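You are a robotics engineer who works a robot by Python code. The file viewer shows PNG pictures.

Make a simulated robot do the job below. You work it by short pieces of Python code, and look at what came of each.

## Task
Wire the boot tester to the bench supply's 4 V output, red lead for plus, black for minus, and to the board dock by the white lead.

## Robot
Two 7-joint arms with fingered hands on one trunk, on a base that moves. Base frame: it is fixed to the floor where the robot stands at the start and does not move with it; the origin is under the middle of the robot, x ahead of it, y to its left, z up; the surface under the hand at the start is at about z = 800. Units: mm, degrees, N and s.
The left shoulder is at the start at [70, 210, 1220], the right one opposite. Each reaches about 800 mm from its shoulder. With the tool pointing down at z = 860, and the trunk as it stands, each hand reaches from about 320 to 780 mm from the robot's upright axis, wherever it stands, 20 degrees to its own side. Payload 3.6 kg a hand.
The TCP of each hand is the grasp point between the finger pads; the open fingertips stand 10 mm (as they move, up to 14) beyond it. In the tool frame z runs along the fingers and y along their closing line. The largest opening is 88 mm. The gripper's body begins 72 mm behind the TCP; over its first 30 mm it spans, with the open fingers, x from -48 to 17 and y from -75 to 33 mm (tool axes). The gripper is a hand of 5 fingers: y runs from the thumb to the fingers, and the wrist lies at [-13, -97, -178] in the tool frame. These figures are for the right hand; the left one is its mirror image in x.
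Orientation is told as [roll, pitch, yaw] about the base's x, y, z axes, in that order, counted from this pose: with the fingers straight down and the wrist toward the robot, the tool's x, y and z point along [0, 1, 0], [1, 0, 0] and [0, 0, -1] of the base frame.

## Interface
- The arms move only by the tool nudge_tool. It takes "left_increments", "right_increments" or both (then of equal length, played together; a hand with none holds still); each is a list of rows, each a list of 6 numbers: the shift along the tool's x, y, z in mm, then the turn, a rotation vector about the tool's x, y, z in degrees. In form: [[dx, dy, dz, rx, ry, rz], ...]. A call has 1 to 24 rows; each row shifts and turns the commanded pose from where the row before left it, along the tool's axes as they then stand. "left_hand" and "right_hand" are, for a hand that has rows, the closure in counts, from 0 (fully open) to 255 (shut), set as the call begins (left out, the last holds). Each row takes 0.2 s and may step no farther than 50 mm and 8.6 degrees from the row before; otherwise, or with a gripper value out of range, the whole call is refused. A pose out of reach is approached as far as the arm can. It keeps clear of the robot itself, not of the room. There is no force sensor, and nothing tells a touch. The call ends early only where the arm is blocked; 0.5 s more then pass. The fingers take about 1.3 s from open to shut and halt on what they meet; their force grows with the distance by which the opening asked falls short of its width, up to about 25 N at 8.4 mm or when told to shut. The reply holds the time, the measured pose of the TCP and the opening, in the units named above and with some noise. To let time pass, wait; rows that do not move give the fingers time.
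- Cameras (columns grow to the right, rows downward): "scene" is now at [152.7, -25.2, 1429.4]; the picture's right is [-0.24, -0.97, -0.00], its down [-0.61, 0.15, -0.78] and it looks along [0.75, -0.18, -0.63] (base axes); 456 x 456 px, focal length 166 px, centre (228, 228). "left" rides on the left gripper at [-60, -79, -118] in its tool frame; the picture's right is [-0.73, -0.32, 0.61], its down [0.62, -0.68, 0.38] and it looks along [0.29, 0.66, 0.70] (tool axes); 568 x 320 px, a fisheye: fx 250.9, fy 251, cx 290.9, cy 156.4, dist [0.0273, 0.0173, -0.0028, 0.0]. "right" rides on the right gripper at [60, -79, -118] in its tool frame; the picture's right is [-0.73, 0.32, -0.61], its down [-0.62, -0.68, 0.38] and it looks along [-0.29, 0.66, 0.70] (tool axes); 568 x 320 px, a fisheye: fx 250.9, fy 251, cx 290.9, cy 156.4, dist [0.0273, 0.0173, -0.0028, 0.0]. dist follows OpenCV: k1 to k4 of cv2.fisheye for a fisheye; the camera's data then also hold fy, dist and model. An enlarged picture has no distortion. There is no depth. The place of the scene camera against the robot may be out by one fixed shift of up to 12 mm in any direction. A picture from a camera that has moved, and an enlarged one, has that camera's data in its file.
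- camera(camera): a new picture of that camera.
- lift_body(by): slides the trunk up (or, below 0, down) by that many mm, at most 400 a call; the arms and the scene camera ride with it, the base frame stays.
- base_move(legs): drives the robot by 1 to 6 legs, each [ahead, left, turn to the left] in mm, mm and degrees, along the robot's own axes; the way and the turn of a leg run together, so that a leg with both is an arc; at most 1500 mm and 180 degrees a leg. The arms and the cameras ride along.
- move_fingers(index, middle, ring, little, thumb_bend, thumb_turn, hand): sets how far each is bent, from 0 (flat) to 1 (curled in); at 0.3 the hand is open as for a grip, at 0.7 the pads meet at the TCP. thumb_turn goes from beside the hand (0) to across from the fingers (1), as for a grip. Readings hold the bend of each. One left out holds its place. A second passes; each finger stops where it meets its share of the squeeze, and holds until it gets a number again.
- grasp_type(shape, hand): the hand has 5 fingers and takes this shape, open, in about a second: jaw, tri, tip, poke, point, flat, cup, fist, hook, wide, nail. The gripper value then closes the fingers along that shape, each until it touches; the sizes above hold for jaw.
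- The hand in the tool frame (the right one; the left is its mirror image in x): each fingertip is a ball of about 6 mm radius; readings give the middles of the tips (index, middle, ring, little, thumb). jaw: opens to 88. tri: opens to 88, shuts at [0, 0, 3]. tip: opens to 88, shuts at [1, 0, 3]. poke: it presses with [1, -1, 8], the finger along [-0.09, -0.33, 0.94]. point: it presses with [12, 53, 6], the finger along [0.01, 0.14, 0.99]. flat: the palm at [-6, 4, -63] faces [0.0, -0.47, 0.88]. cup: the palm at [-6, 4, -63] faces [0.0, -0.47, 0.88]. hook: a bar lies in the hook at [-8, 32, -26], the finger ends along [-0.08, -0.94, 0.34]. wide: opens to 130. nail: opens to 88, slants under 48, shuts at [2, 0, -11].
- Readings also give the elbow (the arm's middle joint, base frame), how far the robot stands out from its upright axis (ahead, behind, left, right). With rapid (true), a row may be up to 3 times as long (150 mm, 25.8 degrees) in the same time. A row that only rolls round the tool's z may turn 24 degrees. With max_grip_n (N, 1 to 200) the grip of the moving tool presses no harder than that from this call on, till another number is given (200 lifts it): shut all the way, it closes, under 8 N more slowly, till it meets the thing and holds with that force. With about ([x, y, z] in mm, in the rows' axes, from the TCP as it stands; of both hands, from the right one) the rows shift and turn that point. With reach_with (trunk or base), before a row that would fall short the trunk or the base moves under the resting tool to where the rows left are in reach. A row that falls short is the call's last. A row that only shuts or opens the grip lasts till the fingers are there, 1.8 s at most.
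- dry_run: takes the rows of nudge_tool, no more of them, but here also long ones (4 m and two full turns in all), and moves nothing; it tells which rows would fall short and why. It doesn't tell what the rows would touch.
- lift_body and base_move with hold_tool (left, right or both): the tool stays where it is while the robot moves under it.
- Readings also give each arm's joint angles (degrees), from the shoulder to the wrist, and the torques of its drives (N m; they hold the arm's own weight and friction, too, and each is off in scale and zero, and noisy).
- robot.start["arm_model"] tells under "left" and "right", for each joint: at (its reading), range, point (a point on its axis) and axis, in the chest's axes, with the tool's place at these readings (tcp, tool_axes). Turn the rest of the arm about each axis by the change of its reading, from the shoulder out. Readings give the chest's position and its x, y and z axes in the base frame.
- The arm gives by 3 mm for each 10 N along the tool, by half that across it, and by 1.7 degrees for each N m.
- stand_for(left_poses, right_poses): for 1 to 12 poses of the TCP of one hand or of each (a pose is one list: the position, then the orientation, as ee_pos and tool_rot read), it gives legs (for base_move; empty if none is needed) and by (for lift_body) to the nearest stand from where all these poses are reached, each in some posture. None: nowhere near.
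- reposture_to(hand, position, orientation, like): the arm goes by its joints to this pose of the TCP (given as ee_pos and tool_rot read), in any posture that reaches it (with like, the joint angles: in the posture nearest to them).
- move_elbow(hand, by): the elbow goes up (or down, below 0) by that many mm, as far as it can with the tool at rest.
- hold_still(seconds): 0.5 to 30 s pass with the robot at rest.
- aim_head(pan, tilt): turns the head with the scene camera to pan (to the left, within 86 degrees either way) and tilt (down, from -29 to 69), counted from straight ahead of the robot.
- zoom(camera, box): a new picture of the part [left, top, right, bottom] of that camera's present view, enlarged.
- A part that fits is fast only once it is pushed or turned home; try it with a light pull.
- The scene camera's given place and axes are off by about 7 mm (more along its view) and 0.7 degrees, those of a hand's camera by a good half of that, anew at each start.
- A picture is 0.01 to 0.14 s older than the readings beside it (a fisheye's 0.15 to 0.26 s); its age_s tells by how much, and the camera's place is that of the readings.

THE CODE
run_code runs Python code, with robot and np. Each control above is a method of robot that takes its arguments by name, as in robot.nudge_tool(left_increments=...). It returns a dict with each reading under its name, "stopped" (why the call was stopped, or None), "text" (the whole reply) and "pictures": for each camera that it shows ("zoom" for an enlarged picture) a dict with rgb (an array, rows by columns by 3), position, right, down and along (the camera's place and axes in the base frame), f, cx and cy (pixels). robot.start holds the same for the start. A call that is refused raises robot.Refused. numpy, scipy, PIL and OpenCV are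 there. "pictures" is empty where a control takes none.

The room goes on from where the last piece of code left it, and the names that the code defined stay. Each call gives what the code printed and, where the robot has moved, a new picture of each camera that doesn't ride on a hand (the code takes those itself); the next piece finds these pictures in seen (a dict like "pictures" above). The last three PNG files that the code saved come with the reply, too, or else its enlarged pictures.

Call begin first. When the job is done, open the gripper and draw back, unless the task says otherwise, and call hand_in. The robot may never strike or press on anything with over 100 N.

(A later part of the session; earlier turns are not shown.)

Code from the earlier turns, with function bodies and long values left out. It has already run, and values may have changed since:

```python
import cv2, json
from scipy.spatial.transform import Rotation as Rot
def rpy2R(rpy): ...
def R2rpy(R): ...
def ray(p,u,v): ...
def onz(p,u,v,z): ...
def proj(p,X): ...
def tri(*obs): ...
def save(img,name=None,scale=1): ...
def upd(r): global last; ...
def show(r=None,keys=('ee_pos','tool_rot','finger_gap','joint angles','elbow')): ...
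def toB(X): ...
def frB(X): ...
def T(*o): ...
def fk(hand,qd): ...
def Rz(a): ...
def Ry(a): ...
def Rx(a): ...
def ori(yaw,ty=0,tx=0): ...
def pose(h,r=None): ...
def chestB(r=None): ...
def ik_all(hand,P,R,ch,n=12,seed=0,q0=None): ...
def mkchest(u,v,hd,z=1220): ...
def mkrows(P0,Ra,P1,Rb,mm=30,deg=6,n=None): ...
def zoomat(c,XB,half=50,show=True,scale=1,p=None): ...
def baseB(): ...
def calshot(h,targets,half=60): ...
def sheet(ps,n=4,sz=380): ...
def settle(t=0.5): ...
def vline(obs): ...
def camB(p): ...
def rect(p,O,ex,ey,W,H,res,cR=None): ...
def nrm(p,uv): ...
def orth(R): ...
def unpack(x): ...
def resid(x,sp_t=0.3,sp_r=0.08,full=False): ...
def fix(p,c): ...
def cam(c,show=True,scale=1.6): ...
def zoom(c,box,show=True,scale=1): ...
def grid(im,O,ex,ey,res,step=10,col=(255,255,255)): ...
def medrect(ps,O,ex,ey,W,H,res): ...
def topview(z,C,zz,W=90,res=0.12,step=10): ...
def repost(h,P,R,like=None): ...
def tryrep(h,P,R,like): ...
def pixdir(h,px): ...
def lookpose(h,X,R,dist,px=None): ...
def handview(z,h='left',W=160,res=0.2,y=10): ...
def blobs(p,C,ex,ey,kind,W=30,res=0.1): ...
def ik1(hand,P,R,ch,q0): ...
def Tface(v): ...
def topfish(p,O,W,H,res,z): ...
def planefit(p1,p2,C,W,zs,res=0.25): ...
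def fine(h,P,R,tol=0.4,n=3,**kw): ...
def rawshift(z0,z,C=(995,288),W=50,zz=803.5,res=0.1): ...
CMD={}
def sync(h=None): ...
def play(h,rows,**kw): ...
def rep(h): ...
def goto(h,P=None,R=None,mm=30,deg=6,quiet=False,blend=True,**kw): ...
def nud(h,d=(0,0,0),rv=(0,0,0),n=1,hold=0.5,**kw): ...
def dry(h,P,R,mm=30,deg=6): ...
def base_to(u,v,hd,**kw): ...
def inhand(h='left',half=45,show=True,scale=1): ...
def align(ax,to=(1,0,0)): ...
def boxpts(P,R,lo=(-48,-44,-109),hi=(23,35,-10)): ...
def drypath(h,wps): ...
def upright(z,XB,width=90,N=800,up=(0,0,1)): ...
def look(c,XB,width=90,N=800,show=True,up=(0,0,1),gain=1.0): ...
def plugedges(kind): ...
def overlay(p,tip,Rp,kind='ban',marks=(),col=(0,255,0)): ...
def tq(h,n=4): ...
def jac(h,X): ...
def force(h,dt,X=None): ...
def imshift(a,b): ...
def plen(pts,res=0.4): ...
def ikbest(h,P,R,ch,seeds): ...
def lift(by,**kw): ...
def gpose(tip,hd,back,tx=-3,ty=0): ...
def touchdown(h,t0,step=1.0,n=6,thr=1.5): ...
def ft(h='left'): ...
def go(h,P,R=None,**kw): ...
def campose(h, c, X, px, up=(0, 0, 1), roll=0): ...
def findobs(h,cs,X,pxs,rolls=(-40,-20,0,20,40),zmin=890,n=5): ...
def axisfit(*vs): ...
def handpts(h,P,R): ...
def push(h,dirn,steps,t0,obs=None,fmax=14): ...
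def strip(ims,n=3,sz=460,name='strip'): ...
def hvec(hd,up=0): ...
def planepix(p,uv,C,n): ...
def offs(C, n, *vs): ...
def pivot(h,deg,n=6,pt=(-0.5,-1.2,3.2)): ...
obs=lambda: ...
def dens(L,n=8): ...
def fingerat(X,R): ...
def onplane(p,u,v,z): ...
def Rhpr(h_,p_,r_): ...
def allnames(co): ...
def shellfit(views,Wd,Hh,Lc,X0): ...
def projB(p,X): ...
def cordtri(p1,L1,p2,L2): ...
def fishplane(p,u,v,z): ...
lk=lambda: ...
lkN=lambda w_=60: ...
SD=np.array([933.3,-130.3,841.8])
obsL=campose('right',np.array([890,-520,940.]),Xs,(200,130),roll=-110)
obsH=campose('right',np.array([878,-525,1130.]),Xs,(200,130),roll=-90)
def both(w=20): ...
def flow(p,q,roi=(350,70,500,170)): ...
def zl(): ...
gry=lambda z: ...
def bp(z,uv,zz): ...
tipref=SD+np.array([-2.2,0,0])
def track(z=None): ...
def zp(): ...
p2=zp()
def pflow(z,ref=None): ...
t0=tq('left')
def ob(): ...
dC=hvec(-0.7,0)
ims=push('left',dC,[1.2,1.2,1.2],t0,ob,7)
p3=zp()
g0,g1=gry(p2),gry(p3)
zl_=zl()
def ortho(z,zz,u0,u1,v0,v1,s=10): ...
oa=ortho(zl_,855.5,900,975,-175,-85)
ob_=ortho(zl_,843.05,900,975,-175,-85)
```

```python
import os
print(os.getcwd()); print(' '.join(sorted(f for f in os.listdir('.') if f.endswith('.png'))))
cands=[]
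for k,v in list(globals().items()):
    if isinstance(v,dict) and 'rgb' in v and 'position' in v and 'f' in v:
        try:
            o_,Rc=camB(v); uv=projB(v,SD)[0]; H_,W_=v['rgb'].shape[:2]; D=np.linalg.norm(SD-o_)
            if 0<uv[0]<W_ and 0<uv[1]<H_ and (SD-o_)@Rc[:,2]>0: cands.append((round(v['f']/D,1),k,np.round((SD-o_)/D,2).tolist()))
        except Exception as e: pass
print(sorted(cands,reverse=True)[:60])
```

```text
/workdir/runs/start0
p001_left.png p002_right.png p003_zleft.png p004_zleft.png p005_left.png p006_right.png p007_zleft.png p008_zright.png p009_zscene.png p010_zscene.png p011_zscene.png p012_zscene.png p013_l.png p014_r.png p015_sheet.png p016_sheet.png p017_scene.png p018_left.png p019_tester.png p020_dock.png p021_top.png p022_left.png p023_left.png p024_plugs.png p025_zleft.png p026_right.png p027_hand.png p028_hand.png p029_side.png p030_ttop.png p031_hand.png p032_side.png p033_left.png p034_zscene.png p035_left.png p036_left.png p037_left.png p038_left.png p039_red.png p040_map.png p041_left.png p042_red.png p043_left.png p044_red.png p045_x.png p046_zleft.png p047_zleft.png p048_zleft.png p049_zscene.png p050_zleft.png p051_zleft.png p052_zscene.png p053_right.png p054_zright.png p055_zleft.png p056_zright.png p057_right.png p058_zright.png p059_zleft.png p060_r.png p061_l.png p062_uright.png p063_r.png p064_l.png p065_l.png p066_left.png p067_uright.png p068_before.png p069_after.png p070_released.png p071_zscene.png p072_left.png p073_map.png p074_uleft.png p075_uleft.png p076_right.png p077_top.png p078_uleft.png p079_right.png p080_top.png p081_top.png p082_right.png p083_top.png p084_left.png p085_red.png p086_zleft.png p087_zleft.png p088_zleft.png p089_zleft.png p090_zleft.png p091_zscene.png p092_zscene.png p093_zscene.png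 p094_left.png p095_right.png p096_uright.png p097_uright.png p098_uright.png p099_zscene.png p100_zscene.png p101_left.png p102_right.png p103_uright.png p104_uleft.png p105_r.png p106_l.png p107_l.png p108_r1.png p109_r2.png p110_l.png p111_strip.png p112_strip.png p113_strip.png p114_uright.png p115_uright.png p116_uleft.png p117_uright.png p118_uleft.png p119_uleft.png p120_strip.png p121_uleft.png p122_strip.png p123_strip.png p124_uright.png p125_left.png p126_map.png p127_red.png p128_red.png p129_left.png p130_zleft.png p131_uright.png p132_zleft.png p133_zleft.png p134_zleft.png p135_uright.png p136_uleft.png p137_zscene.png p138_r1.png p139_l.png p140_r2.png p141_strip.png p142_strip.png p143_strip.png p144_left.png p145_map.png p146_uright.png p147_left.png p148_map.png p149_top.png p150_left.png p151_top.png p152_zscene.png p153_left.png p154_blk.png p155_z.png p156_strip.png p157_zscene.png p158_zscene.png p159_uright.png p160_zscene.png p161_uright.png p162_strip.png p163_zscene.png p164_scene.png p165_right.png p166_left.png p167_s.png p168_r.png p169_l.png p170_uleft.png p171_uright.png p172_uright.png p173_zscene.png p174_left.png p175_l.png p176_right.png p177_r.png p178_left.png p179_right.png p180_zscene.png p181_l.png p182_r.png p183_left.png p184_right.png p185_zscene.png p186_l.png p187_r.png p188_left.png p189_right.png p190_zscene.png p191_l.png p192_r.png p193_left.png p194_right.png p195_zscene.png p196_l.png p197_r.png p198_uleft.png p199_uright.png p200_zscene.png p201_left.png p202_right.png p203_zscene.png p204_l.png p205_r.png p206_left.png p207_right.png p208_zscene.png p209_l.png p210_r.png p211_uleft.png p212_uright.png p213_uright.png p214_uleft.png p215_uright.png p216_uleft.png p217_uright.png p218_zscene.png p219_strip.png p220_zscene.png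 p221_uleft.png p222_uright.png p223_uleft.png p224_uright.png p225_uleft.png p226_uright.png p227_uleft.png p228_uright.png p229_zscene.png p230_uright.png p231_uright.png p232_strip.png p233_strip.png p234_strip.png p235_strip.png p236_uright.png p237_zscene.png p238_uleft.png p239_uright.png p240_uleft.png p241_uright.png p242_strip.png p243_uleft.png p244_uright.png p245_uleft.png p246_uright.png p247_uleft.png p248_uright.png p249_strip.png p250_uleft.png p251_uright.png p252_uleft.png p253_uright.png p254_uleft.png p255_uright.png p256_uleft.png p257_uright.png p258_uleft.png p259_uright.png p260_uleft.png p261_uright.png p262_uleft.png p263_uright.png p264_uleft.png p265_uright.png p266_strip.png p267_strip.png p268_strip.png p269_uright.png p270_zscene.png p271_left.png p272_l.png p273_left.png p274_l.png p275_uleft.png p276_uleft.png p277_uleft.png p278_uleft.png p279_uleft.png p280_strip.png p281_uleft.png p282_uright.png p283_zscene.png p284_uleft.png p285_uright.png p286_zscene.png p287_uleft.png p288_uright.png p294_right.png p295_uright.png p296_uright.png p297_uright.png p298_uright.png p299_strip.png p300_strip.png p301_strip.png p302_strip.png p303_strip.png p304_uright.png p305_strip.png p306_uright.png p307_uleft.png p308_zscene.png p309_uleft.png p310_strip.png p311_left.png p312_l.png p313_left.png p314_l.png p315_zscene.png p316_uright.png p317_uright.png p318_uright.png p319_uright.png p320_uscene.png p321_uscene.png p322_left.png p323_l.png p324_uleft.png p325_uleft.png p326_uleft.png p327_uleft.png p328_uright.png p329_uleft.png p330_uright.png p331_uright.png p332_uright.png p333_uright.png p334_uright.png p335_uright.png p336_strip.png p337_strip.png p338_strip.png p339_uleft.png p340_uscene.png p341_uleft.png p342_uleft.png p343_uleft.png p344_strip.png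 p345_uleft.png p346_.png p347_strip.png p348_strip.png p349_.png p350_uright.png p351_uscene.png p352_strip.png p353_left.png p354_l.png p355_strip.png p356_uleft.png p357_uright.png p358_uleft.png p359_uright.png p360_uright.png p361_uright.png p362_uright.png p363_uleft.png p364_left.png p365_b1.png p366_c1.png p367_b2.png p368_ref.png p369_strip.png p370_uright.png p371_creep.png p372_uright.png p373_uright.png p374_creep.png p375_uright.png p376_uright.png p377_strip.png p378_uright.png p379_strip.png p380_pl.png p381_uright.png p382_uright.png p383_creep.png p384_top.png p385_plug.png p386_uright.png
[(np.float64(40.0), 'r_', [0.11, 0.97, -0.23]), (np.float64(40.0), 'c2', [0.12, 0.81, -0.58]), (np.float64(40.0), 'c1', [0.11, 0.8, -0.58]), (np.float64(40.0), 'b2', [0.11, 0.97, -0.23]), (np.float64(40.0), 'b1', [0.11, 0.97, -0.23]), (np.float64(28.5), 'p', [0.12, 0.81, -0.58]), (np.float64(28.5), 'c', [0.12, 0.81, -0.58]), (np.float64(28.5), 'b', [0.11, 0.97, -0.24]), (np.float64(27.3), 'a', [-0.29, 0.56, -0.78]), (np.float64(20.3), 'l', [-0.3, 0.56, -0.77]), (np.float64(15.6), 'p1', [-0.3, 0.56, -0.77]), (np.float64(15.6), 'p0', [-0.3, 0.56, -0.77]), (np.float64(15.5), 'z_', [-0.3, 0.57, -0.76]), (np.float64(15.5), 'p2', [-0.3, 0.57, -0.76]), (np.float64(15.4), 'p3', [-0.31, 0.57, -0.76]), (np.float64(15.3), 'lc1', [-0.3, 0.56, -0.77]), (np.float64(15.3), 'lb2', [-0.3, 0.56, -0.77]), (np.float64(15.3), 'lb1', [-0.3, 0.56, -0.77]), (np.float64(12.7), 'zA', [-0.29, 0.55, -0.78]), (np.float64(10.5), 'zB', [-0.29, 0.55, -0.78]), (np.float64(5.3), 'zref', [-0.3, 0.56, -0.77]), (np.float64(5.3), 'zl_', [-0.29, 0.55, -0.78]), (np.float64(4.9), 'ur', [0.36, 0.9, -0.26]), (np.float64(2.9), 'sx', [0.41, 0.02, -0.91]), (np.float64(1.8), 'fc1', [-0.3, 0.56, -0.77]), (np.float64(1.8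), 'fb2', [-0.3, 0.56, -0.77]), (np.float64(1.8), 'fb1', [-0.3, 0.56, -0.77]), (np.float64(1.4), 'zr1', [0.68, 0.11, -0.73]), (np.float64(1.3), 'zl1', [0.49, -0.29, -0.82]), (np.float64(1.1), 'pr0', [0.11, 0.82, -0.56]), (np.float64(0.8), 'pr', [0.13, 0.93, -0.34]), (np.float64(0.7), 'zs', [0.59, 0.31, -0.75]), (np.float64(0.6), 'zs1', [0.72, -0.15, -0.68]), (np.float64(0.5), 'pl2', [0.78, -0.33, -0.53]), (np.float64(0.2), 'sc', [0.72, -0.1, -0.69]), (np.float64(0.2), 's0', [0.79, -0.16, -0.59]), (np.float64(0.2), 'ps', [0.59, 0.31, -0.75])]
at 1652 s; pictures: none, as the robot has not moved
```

View /workdir/runs/start0/p020_dock.png

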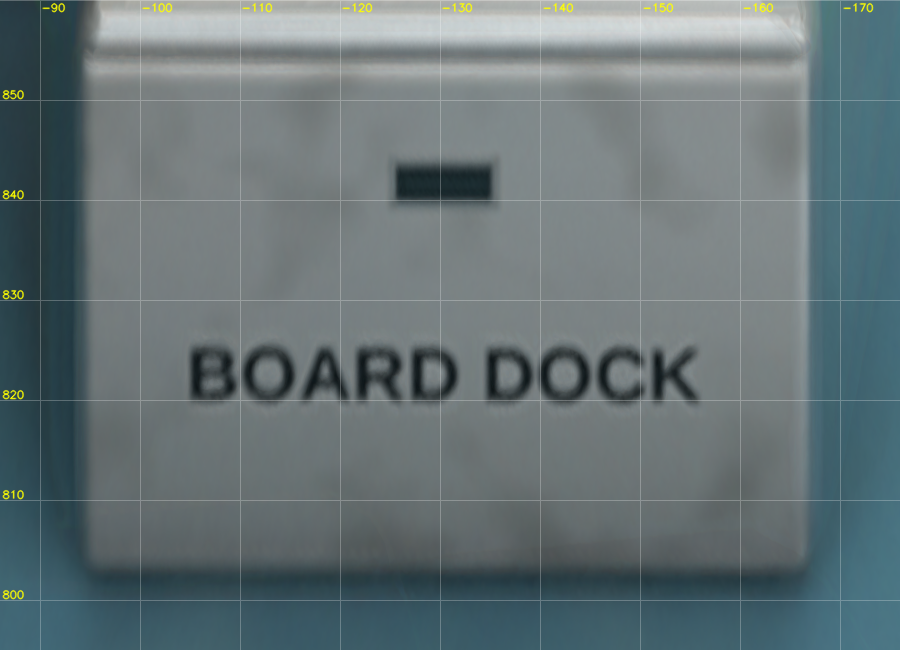

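View /workdir/runs/start0/p336_strip.png

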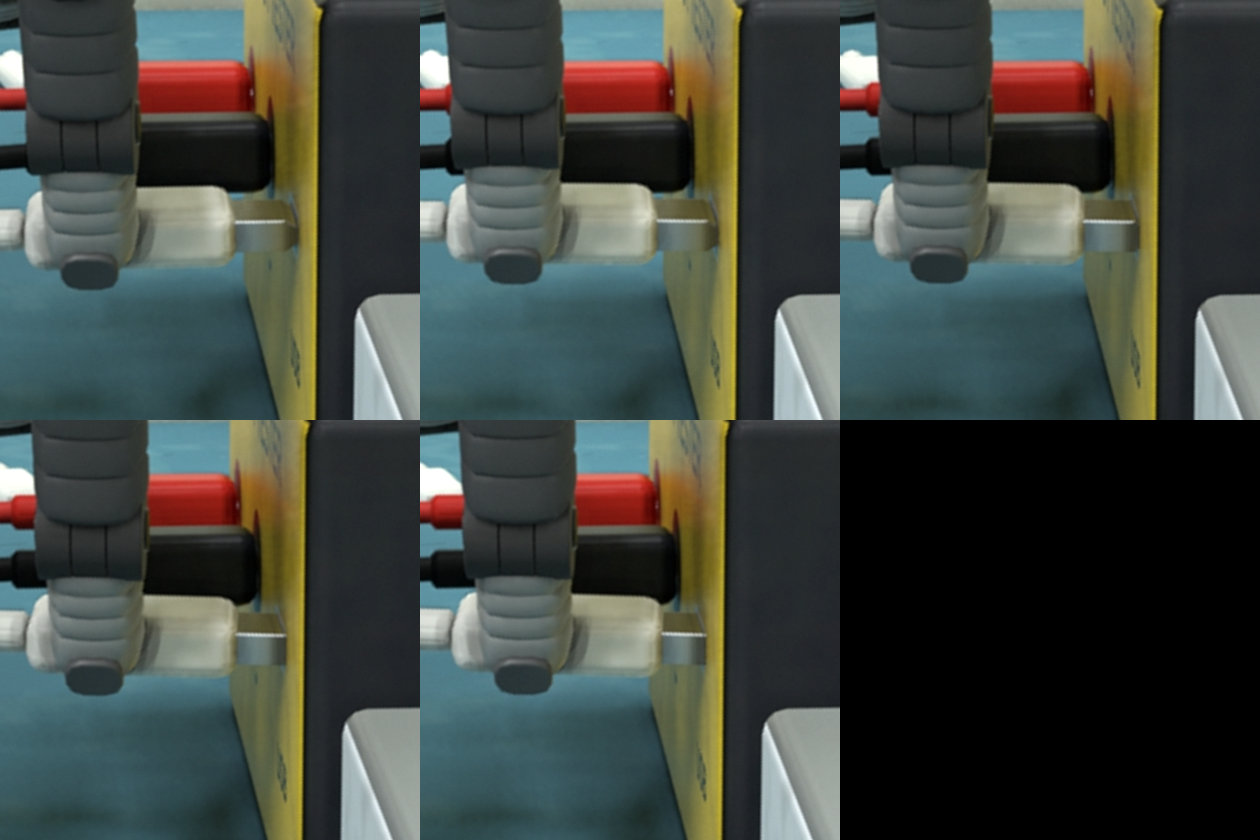

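View /workdir/runs/start0/p337_strip.png

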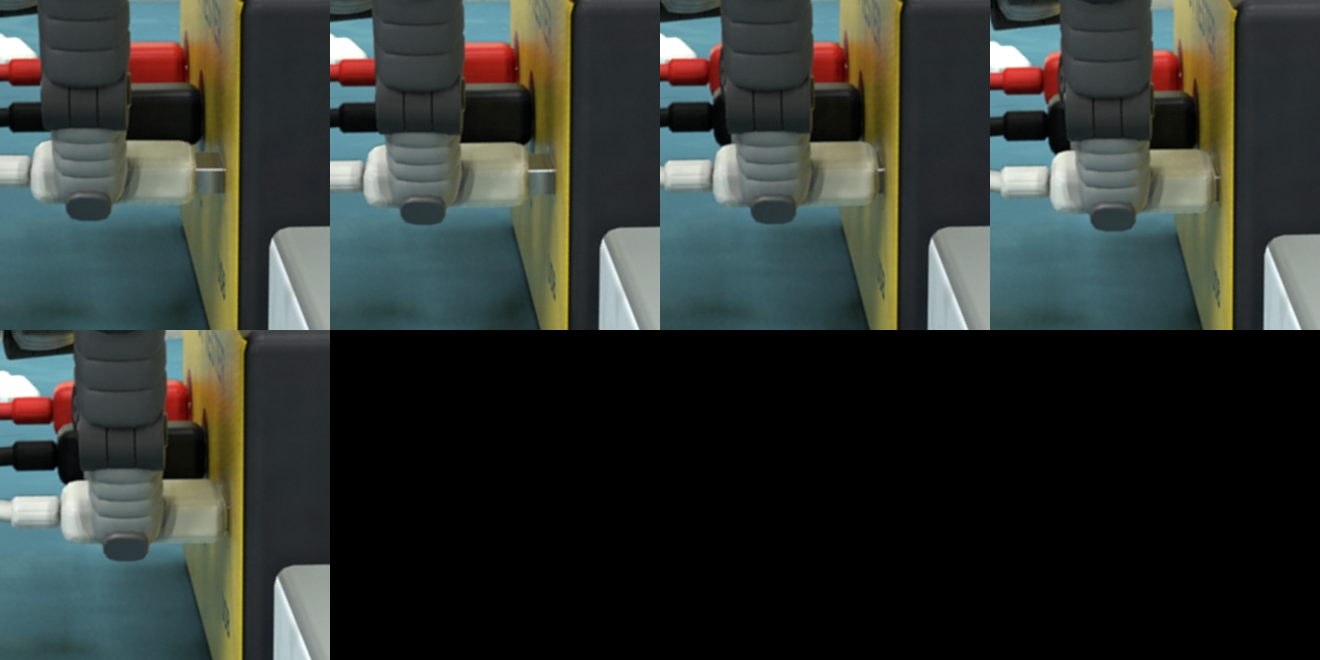

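View /workdir/runs/start0/p280_strip.png

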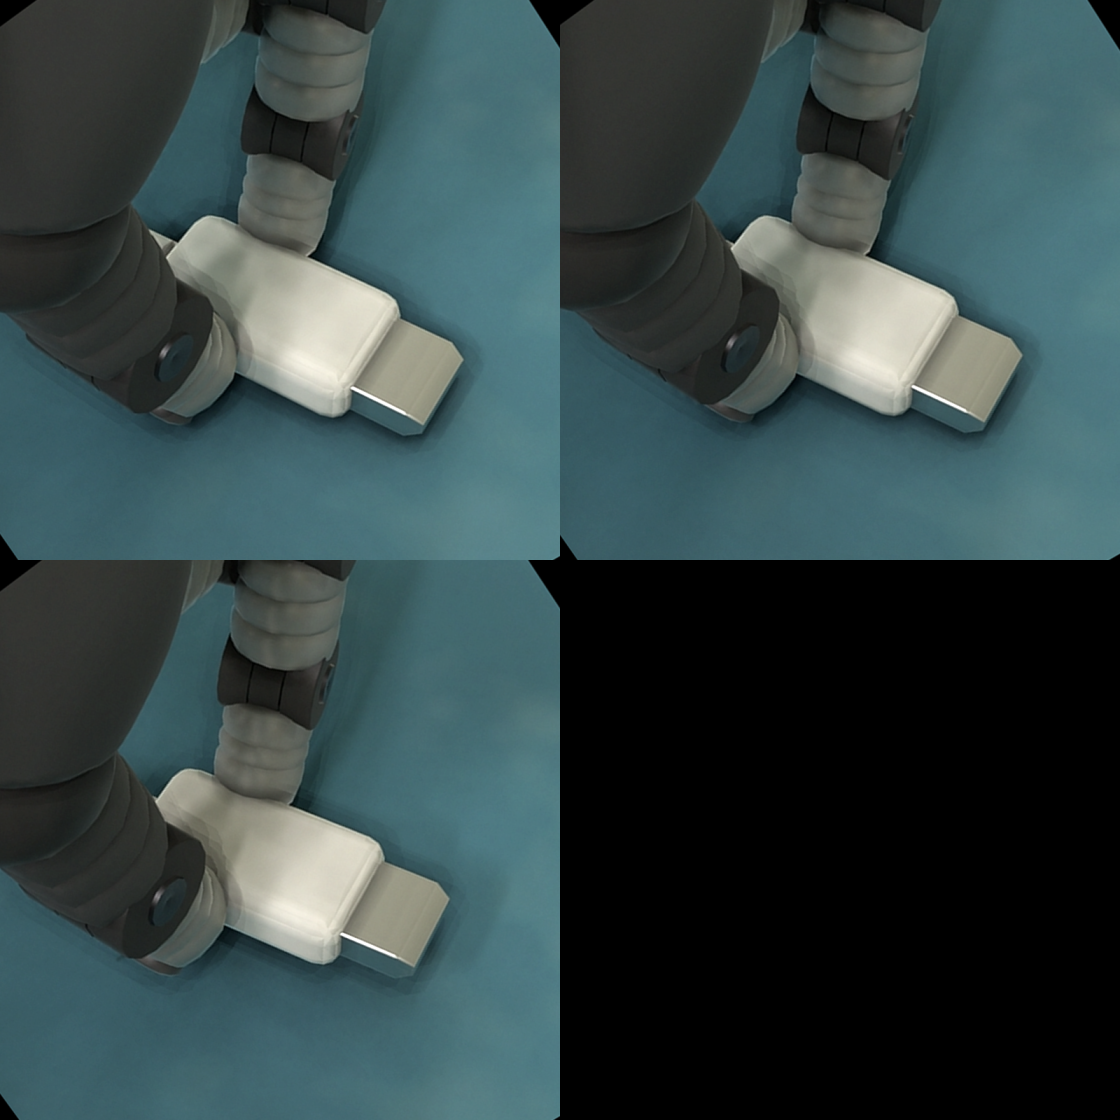

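```python
def rot_about(h,C,rv,d=(0,0,0),n=2,hold=0.5):
    P=CMD[h][0]; Rm=Rot.from_rotvec(rv,degrees=True).as_matrix()
    nud(h,Rm@(P-C)+C-P+np.array(d),rv,n=n,hold=hold)
go('right',obsL[0],obsL[1],mm=25); settle(0.5)
d_=track()
rot_about('left',tipref+d_,(0,0,3),(0.8,-0.7,0.4)); settle(0.5); d_=track()
b2=look('right',SD+[-3,0,0],20,gain=1.8)
zl_=zl(); oa=ortho(zl_,855.5,900,975,-175,-85); ob_=ortho(zl_,843.05,900,975,-175,-85)
save(np.clip(np.vstack([oa[100:300],ob_[400:750]])*1.5,0,255),'top')
```

```text
right cmd [ 887.21 -368.68  969.32] read-cmd [ 0.56 -1.24  0.98] rot [0.13 0.03 0.11] q [ 59.   1. -77.  54. -41.  36. -13.] elb [ 650. -773. 1078.] gap 0.2
tip moved [-0.63 -0.65  0.02] rot [-0.02  0.01  0.  ] n 189 e 0.03
tip moved [-0.07 -0.94 -0.03] rot [-0.09  0.07  2.75] n 182 e 0.22
at 1656 s; pictures: scene, p387_uright.png, p388_top.png
```

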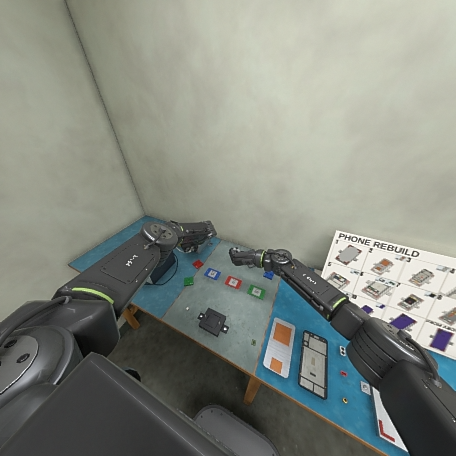

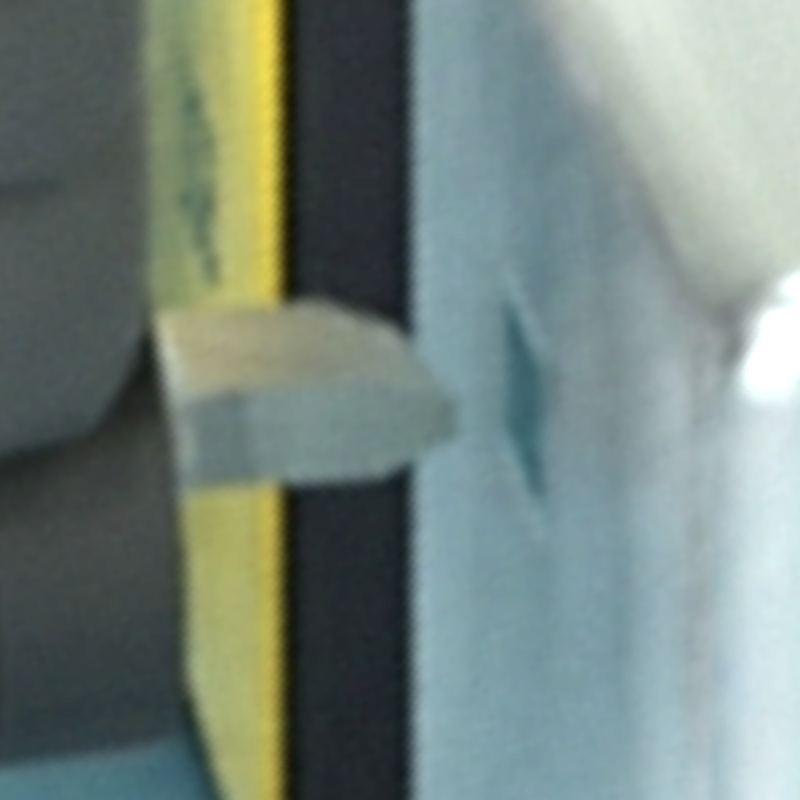

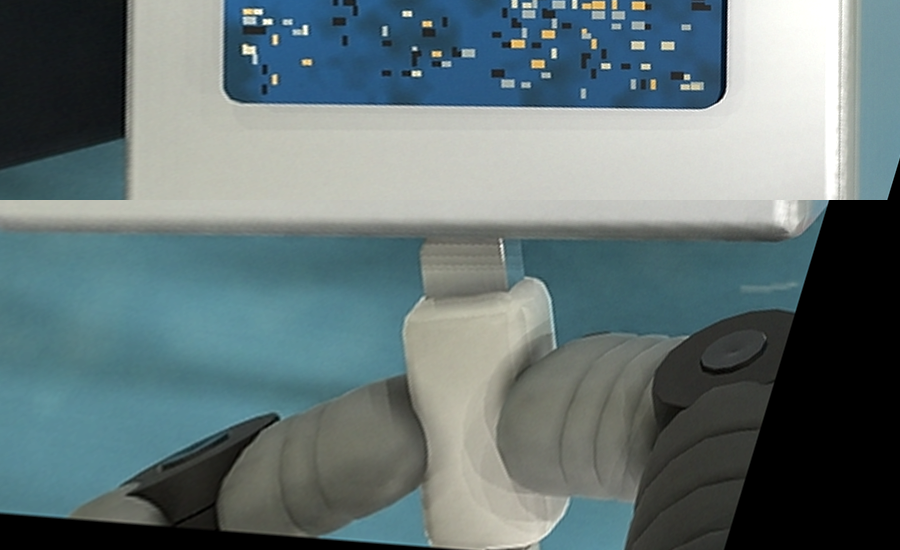

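```python
def views():
    d_=track(); r_=look('right',SD+[-3,0,0],20,gain=1.8,show=False,N=550)['rgb']
    z=zl(); oa=ortho(z,855.5,900,975,-160,-100); ob_=ortho(z,843.05,900,975,-160,-100)
    return np.hstack([r_,np.clip(np.vstack([oa[150:260],ob_[310:750]])*1.5,0,255).astype(np.uint8)])
nud('left',(1.5,-0.85,0.0),n=1); settle(0.5)
save(views(),'v')
```

```text
tip moved [ 1.82 -1.92  0.07] rot [-0.12  0.04  2.75] n 188 e 0.25
at 1658 s; pictures: scene, p389_v.png
```

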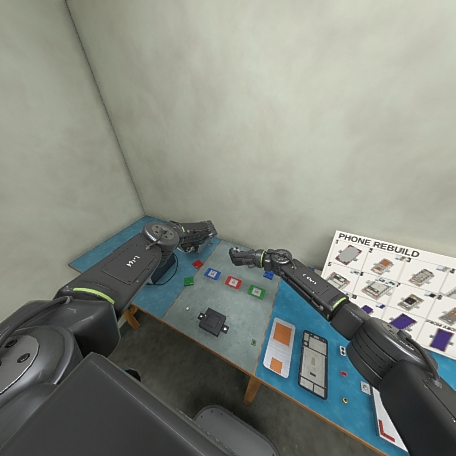

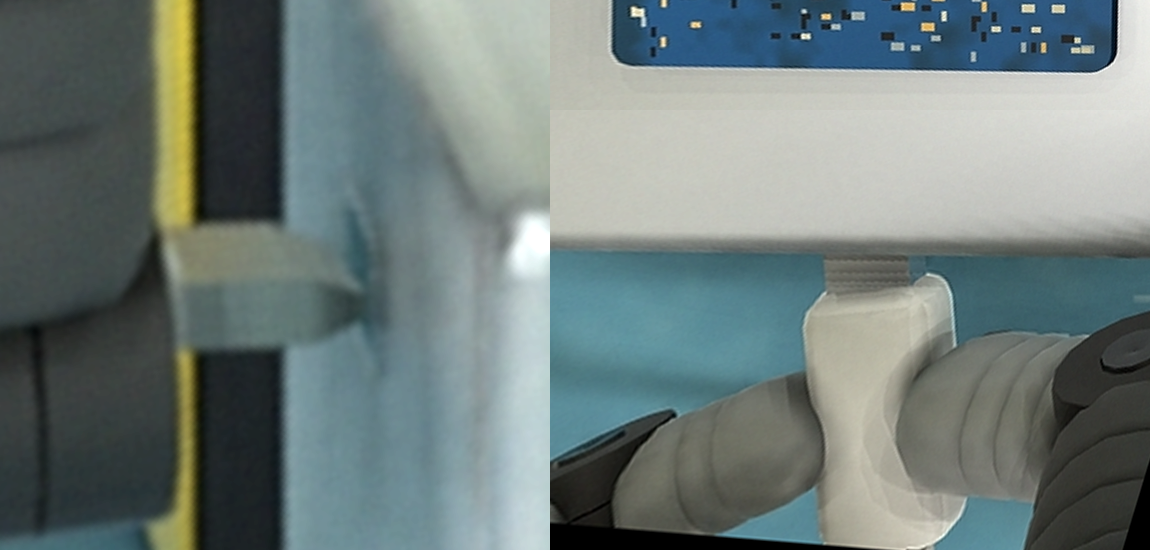

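```python
nud('left',(0,0.3,0.2),n=1); t0=tq('left')
ims=[]
for s_ in (1.3,1.3,1.3,1.3):
    nud('left',dC*s_,n=1,hold=0); F=force('left',tq('left',2)-t0); print(CMD['left'][0],'F',F,ft('left')); ims.append(views())
    if np.linalg.norm(F)>8.5: break
save(np.vstack(ims[:2]),'v'); 
if len(ims)>2: save(np.vstack(ims[2:]),'v')
```

```text
[ 913.15 -129.62  834.18] F [ 1.22 -0.53  0.26] ([[-3.5, 7.3, -10.3], [7.3, -1.8, -48.9], [-1.0, -12.7, -12.3]], 5.5)
tip moved [ 3.24 -1.6   0.31] rot [-0.11  0.01  2.74] n 188 e 0.27
[ 914.45 -129.63  834.18] F [ 1.42 -0.44  0.2 ] ([[-3.5, 7.3, -10.3], [7.3, -1.8, -48.9], [-1.0, -12.7, -12.3]], 5.5)
tip moved [ 3.27 -1.61  0.33] rot [-0.12  0.01  2.74] n 188 e 0.28
[ 915.75 -129.65  834.18] F [ 3.04 -0.19  0.49] ([[-3.5, 7.3, -10.3], [7.3, -1.8, -48.9], [-0.1, -12.0, -11.2]], 5.4)
tip moved [ 4.43 -1.02  0.78] rot [-0.08 -0.03  2.8 ] n 187 e 0.31
[ 917.05 -129.67  834.18] F [ 5.8  -1.09  0.23] ([[-3.5, 7.3, -10.3], [7.3, -1.8, -48.9], [-0.1, -12.0, -11.2]], 5.4)
tip moved [ 5.98 -0.72  1.24] rot [-0.07 -0.03  2.8 ] n 188 e 0.36
at 1667 s; pictures: scene, p390_v.png, p391_v.png
```

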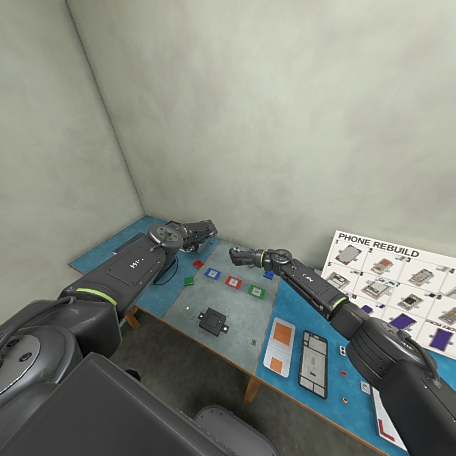

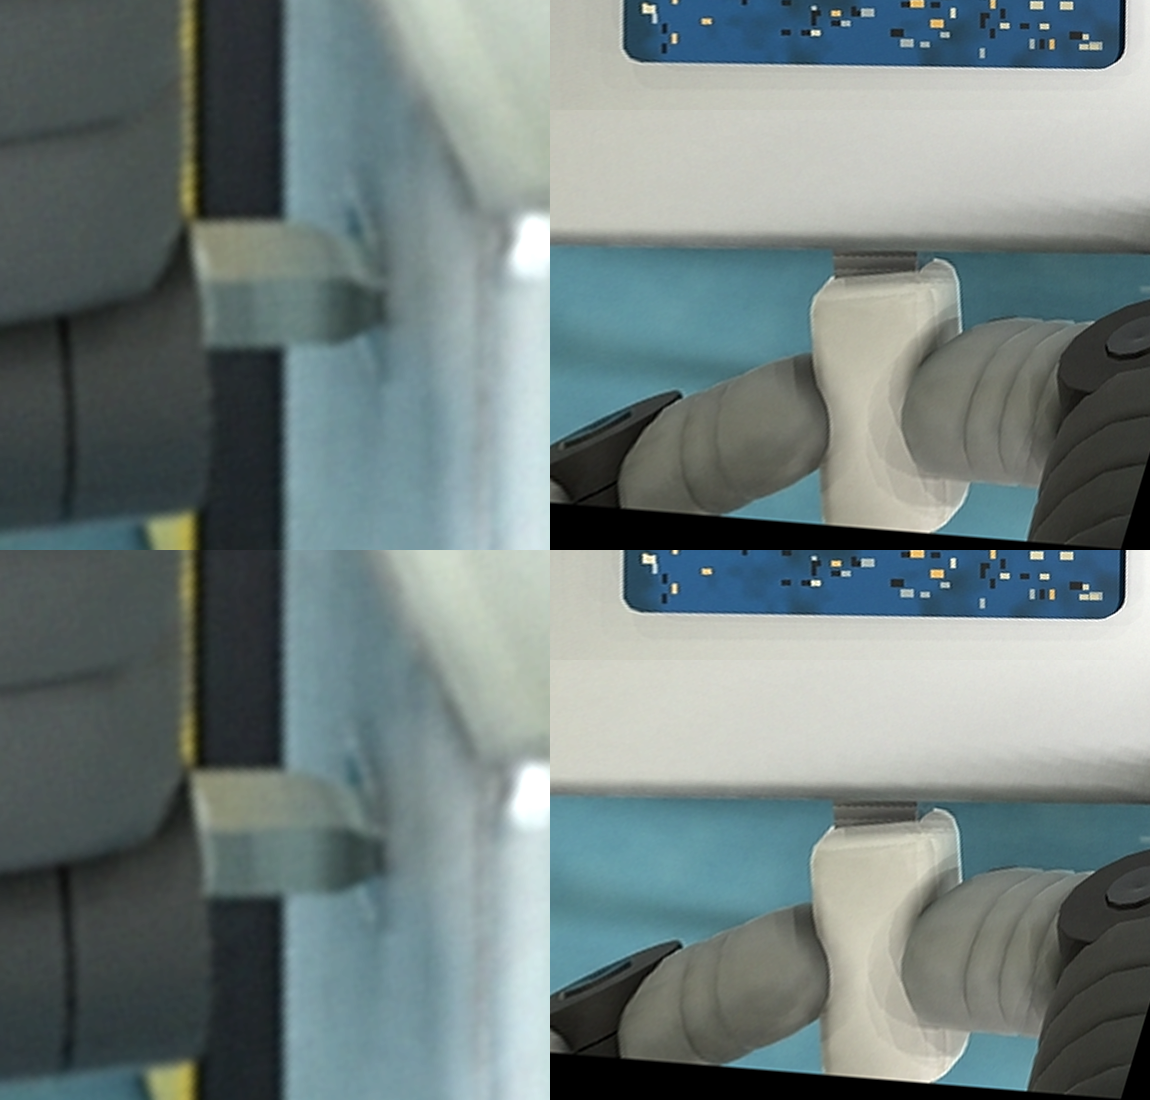

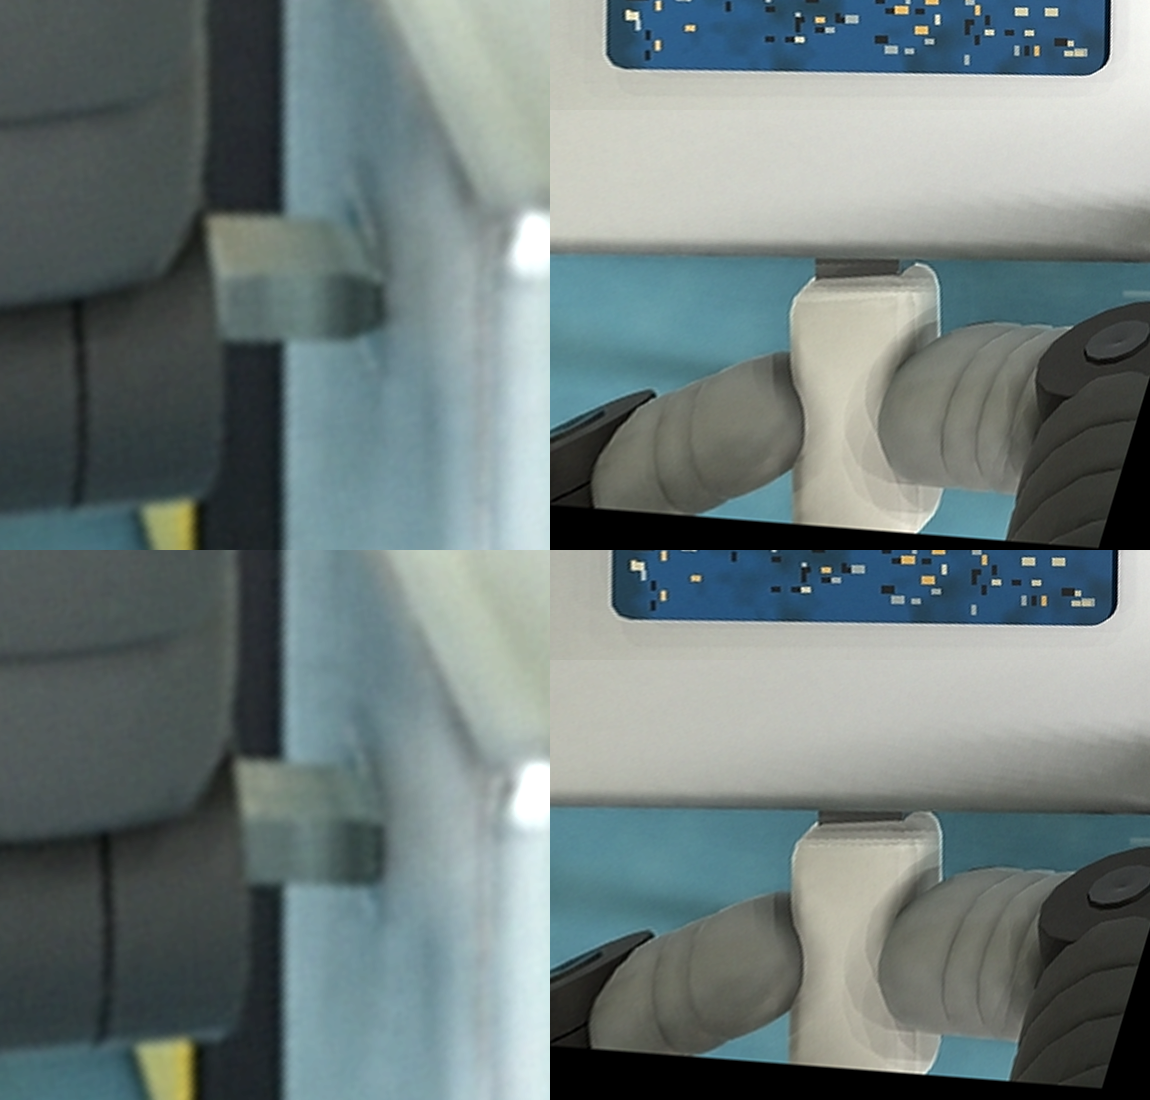

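```python
ims=[]
for s_,dd in ((1.3,(0,-0.4,-0.5)),(1.3,(0,-0.3,-0.2))):
    nud('left',dC*s_+np.array(dd),n=1,hold=0); F=force('left',tq('left',2)-t0); print(CMD['left'][0],'F',F,ft('left')); ims.append(views())
    if np.linalg.norm(F)>11: break
save(np.vstack(ims[:2]),'v')
```

```text
[ 918.35 -130.08  833.68] F [ 6.8  -1.1  -0.14] ([[-3.5, 7.3, -10.3], [7.3, -1.8, -48.9], [-0.1, -12.0, -11.2]], 5.1)
tip moved [ 6.35 -1.07  0.71] rot [-0.08 -0.03  2.79] n 187 e 0.36
[ 919.65 -130.4   833.48] F [ 8.4  -1.32 -0.24] ([[-3.5, 7.3, -10.3], [7.3, -1.8, -48.9], [-0.1, -12.0, -11.2]], 5.1)
tip moved [ 7.54 -1.07  0.11] rot [-0.06 -0.07  2.89] n 186 e 0.41
at 1670 s; pictures: scene, p392_v.png
```

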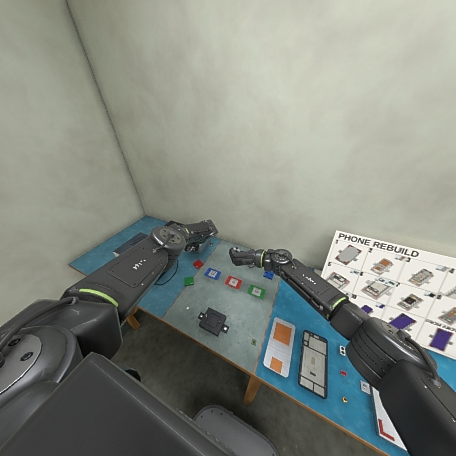

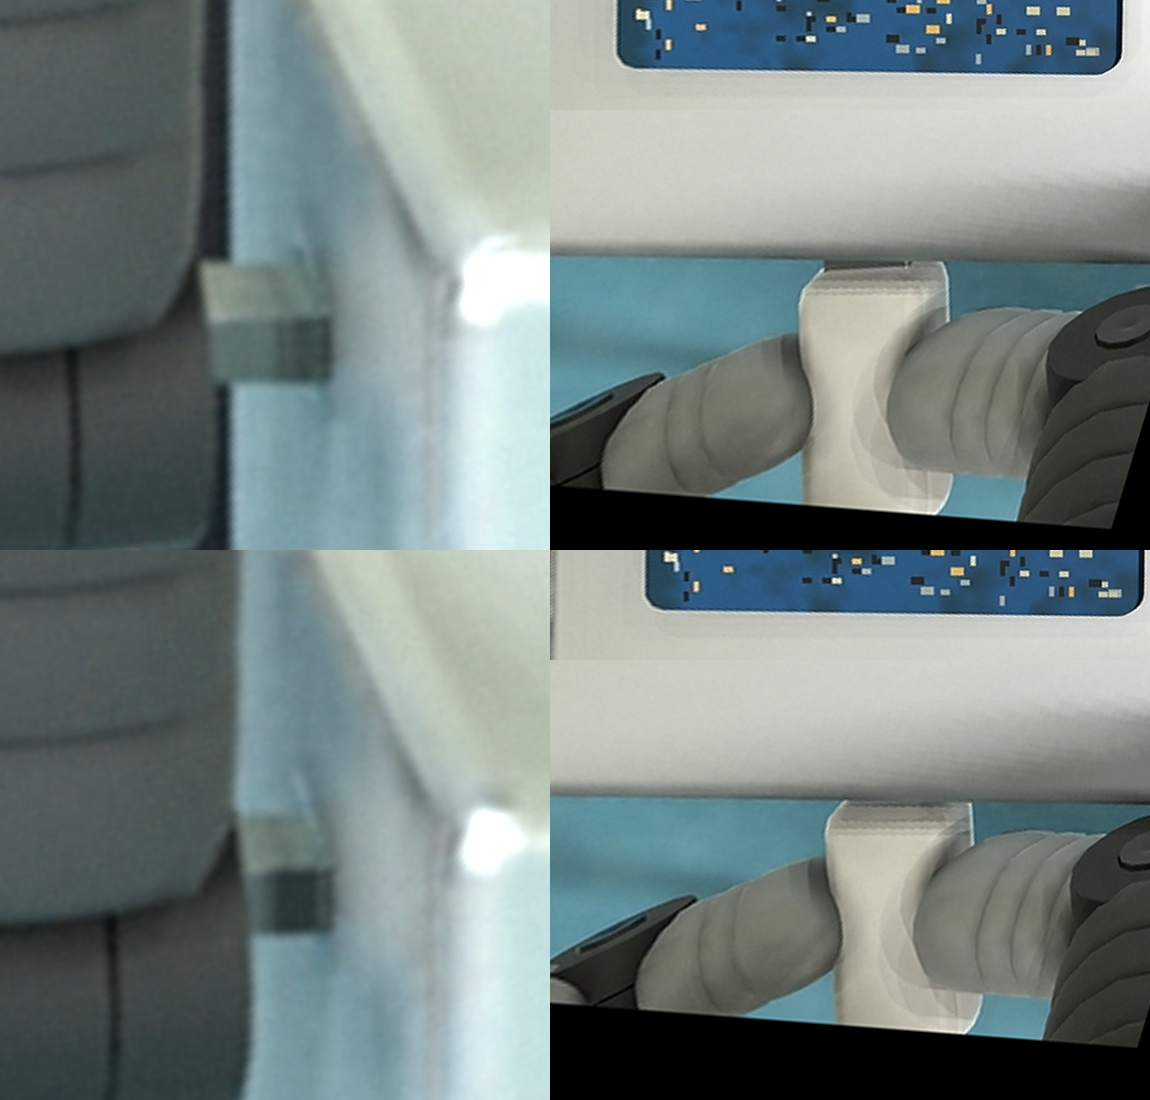

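```python
ims=[]
for s_,dd in ((1.3,(0,-0.2,0.1)),(1.3,(0,0,0.1))):
    nud('left',dC*s_+np.array(dd),n=1,hold=0); F=force('left',tq('left',2)-t0); print(CMD['left'][0],'F',F,ft('left')); ims.append(views())
    if np.linalg.norm(F)>13: break
save(np.vstack(ims[:2]),'v')
```

```text
[ 920.95 -130.61  833.58] F [ 9.18 -1.72 -0.18] ([[-3.1, 8.3, -9.4], [7.3, -1.8, -48.9], [-0.1, -12.0, -11.2]], 4.8)
tip moved [ 8.76 -1.41  0.42] rot [-0.07 -0.03  2.85] n 185 e 0.43
[ 922.25 -130.63  833.68] F [ 7.19  0.54 -0.44] ([[-2.4, 7.3, -9.5], [7.3, -1.8, -48.9], [-0.7, -11.8, -11.6]], 4.9)
tip moved [10.56 -1.62 -0.12] rot [-0.09 -0.1   2.78] n 182 e 0.47
at 1673 s; pictures: scene, p393_v.png
```

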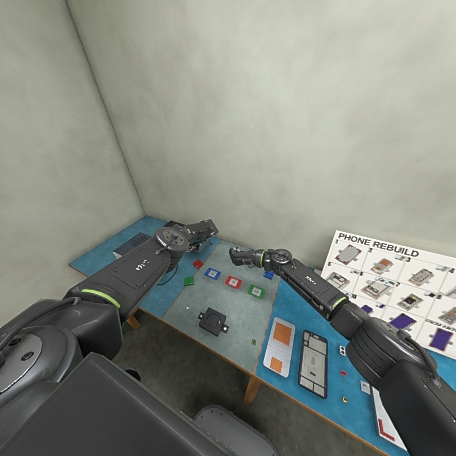

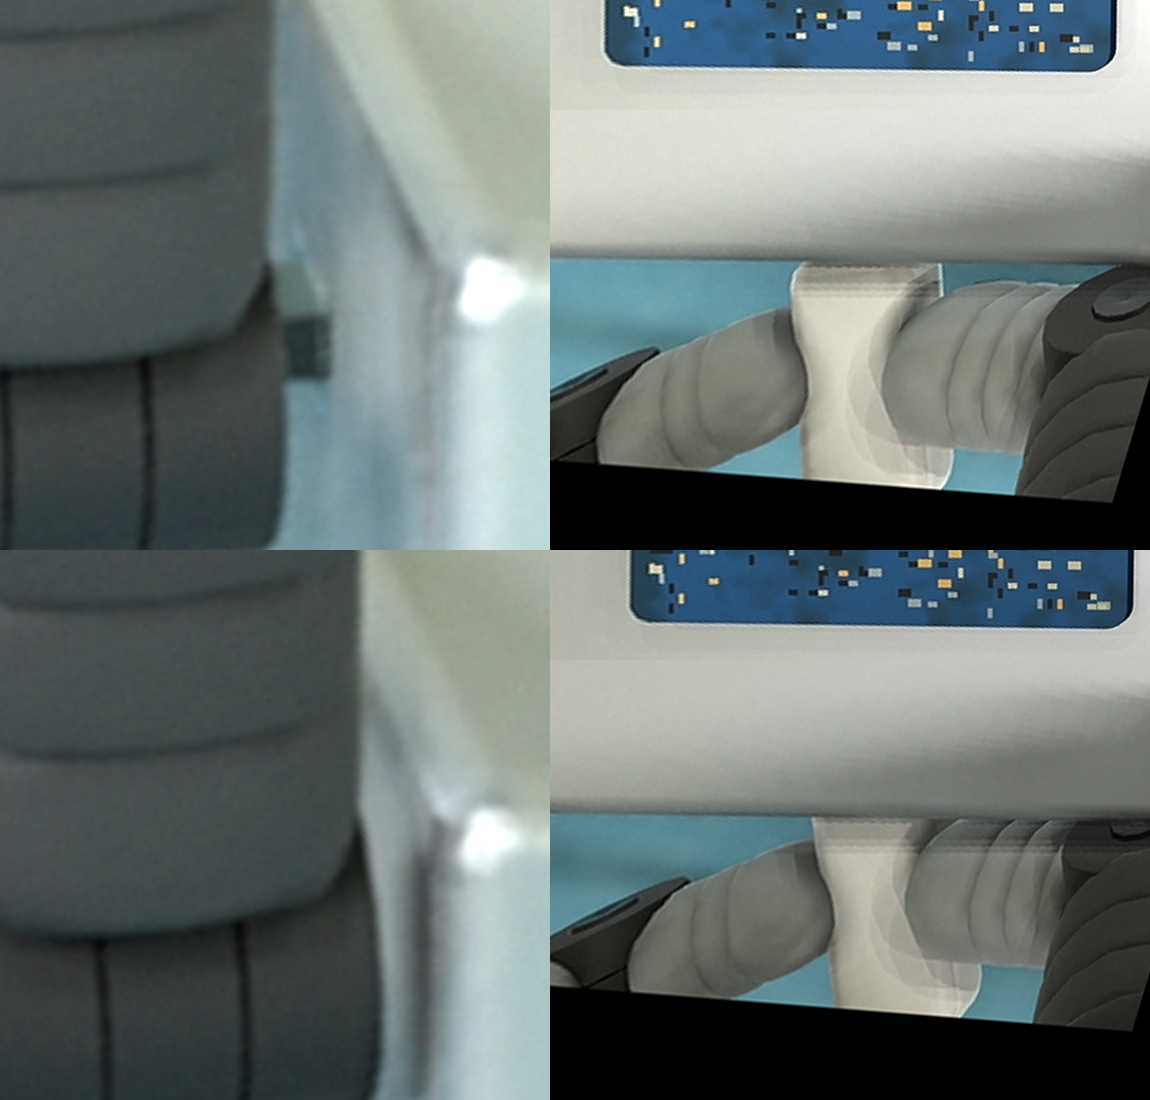

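```python
ims=[]
for s_,dd in ((1.2,(0,0,0.1)),(1.0,(0,0,0))):
    nud('left',dC*s_+np.array(dd),n=1,hold=0); F=force('left',tq('left',2)-t0); print(CMD['left'][0],'F',F,ft('left')); ims.append(views())
    if np.linalg.norm(F)>11.5: break
save(np.vstack(ims[:2]),'v')
```

```text
[ 923.45 -130.64  833.78] F [ 9.79 -0.   -0.18] ([[-2.4, 8.2, -10.3], [7.3, -1.8, -48.9], [-0.7, -11.8, -11.6]], 4.9)
tip moved [10.97 -1.47 -0.08] rot [-0.06 -0.02  2.79] n 176 e 0.47
[ 924.45 -130.66  833.78] F [11.12 -0.16 -0.24] ([[-2.4, 8.2, -10.3], [7.3, -1.8, -48.9], [0.0, -12.4, -11.7]], 5.2)
tip moved [12.09 -0.74  0.08] rot [-0.09 -0.1   2.81] n 181 e 0.49
at 1676 s; pictures: scene, p394_v.png
```

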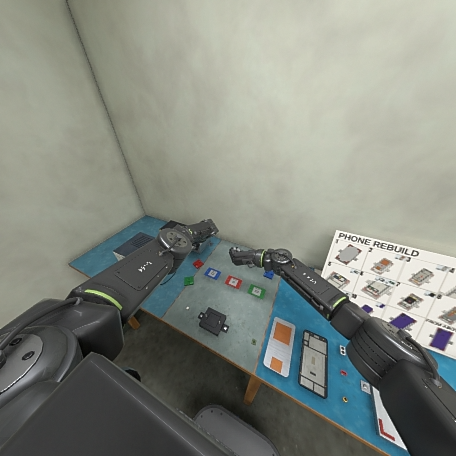

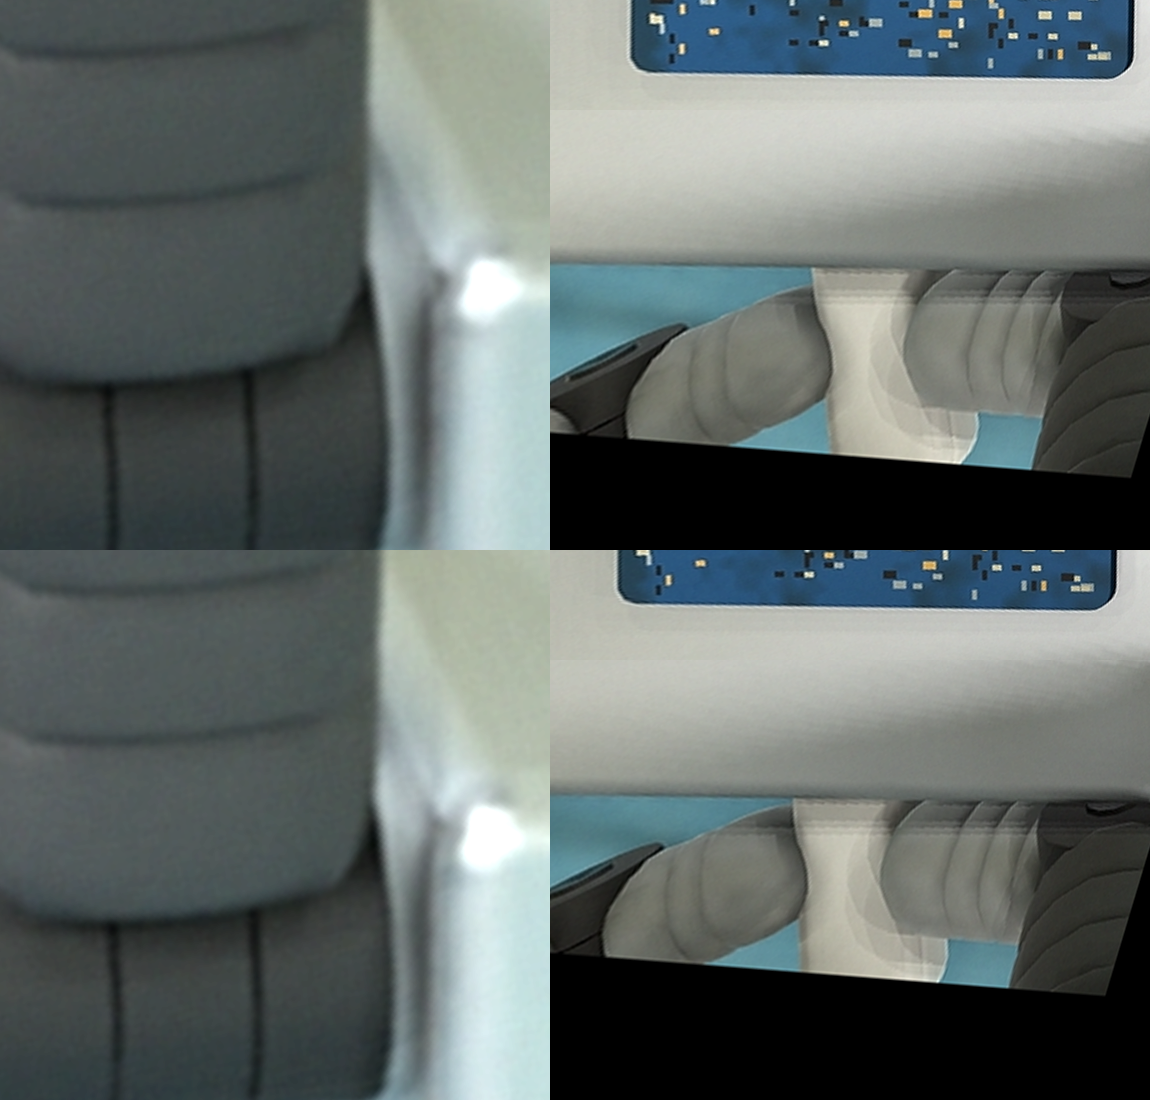

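```python
ims=[]
for s_,dd in ((-3,(0,0,0)),(-2,(0,0,0)),(-1.2,(0,0,0)),(-1.0,(0,0,0)),(-1.0,(0,0,0))):
    nud('left',dC*s_+np.array(dd),n=2,hold=0); F=force('left',tq('left',2)-t0); print(CMD['left'][0],'F',F,ft('left')); ims.append(views())
    if F[0]<-2.2: break
save(np.vstack(ims[:2]),'v'); save(np.vstack(ims[2:]),'v')
```

```text
[ 921.45 -130.62  833.78] F [ 4.88 -0.73  0.67] ([[-2.4, 8.2, -10.3], [7.3, -1.8, -48.9], [-0.7, -12.0, -12.3]], 5.4)
tip moved [11.28 -0.87 -0.03] rot [-0.15 -0.09  2.74] n 181 e 0.47
[ 919.45 -130.59  833.78] F [ 1.69 -1.52  0.32] ([[-2.4, 8.2, -10.3], [7.3, -1.8, -48.9], [-1.9, -12.3, -10.6]], 5.4)
tip moved [10.16 -1.35  0.07] rot [-0.16 -0.08  2.73] n 182 e 0.43
[ 918.25 -130.58  833.78] F [ 0.05 -2.2   1.66] ([[-2.8, 7.9, -10.1], [7.3, -1.8, -48.9], [-1.9, -12.3, -10.6]], 5.1)
tip moved [ 9.31 -1.99  0.38] rot [-0.18  0.03  2.69] n 186 e 0.43
[ 917.25 -130.57  833.78] F [-1.75 -2.19  0.32] ([[-2.8, 7.9, -10.1], [7.3, -1.8, -48.9], [-1.9, -12.3, -10.6]], 5.0)
tip moved [ 8.54 -2.38  0.23] rot [-0.17 -0.01  2.74] n 185 e 0.43
[ 916.25 -130.56  833.78] F [-4.04 -2.28 -0.02] ([[-2.8, 7.9, -10.1], [7.3, -1.8, -48.9], [-2.3, -12.4, -10.4]], 5.8)
tip moved [ 8.09 -2.63 -0.19] rot [-0.17  0.02  2.74] n 185 e 0.42
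at 1684 s; pictures: scene, p395_v.png, p396_v.png
```

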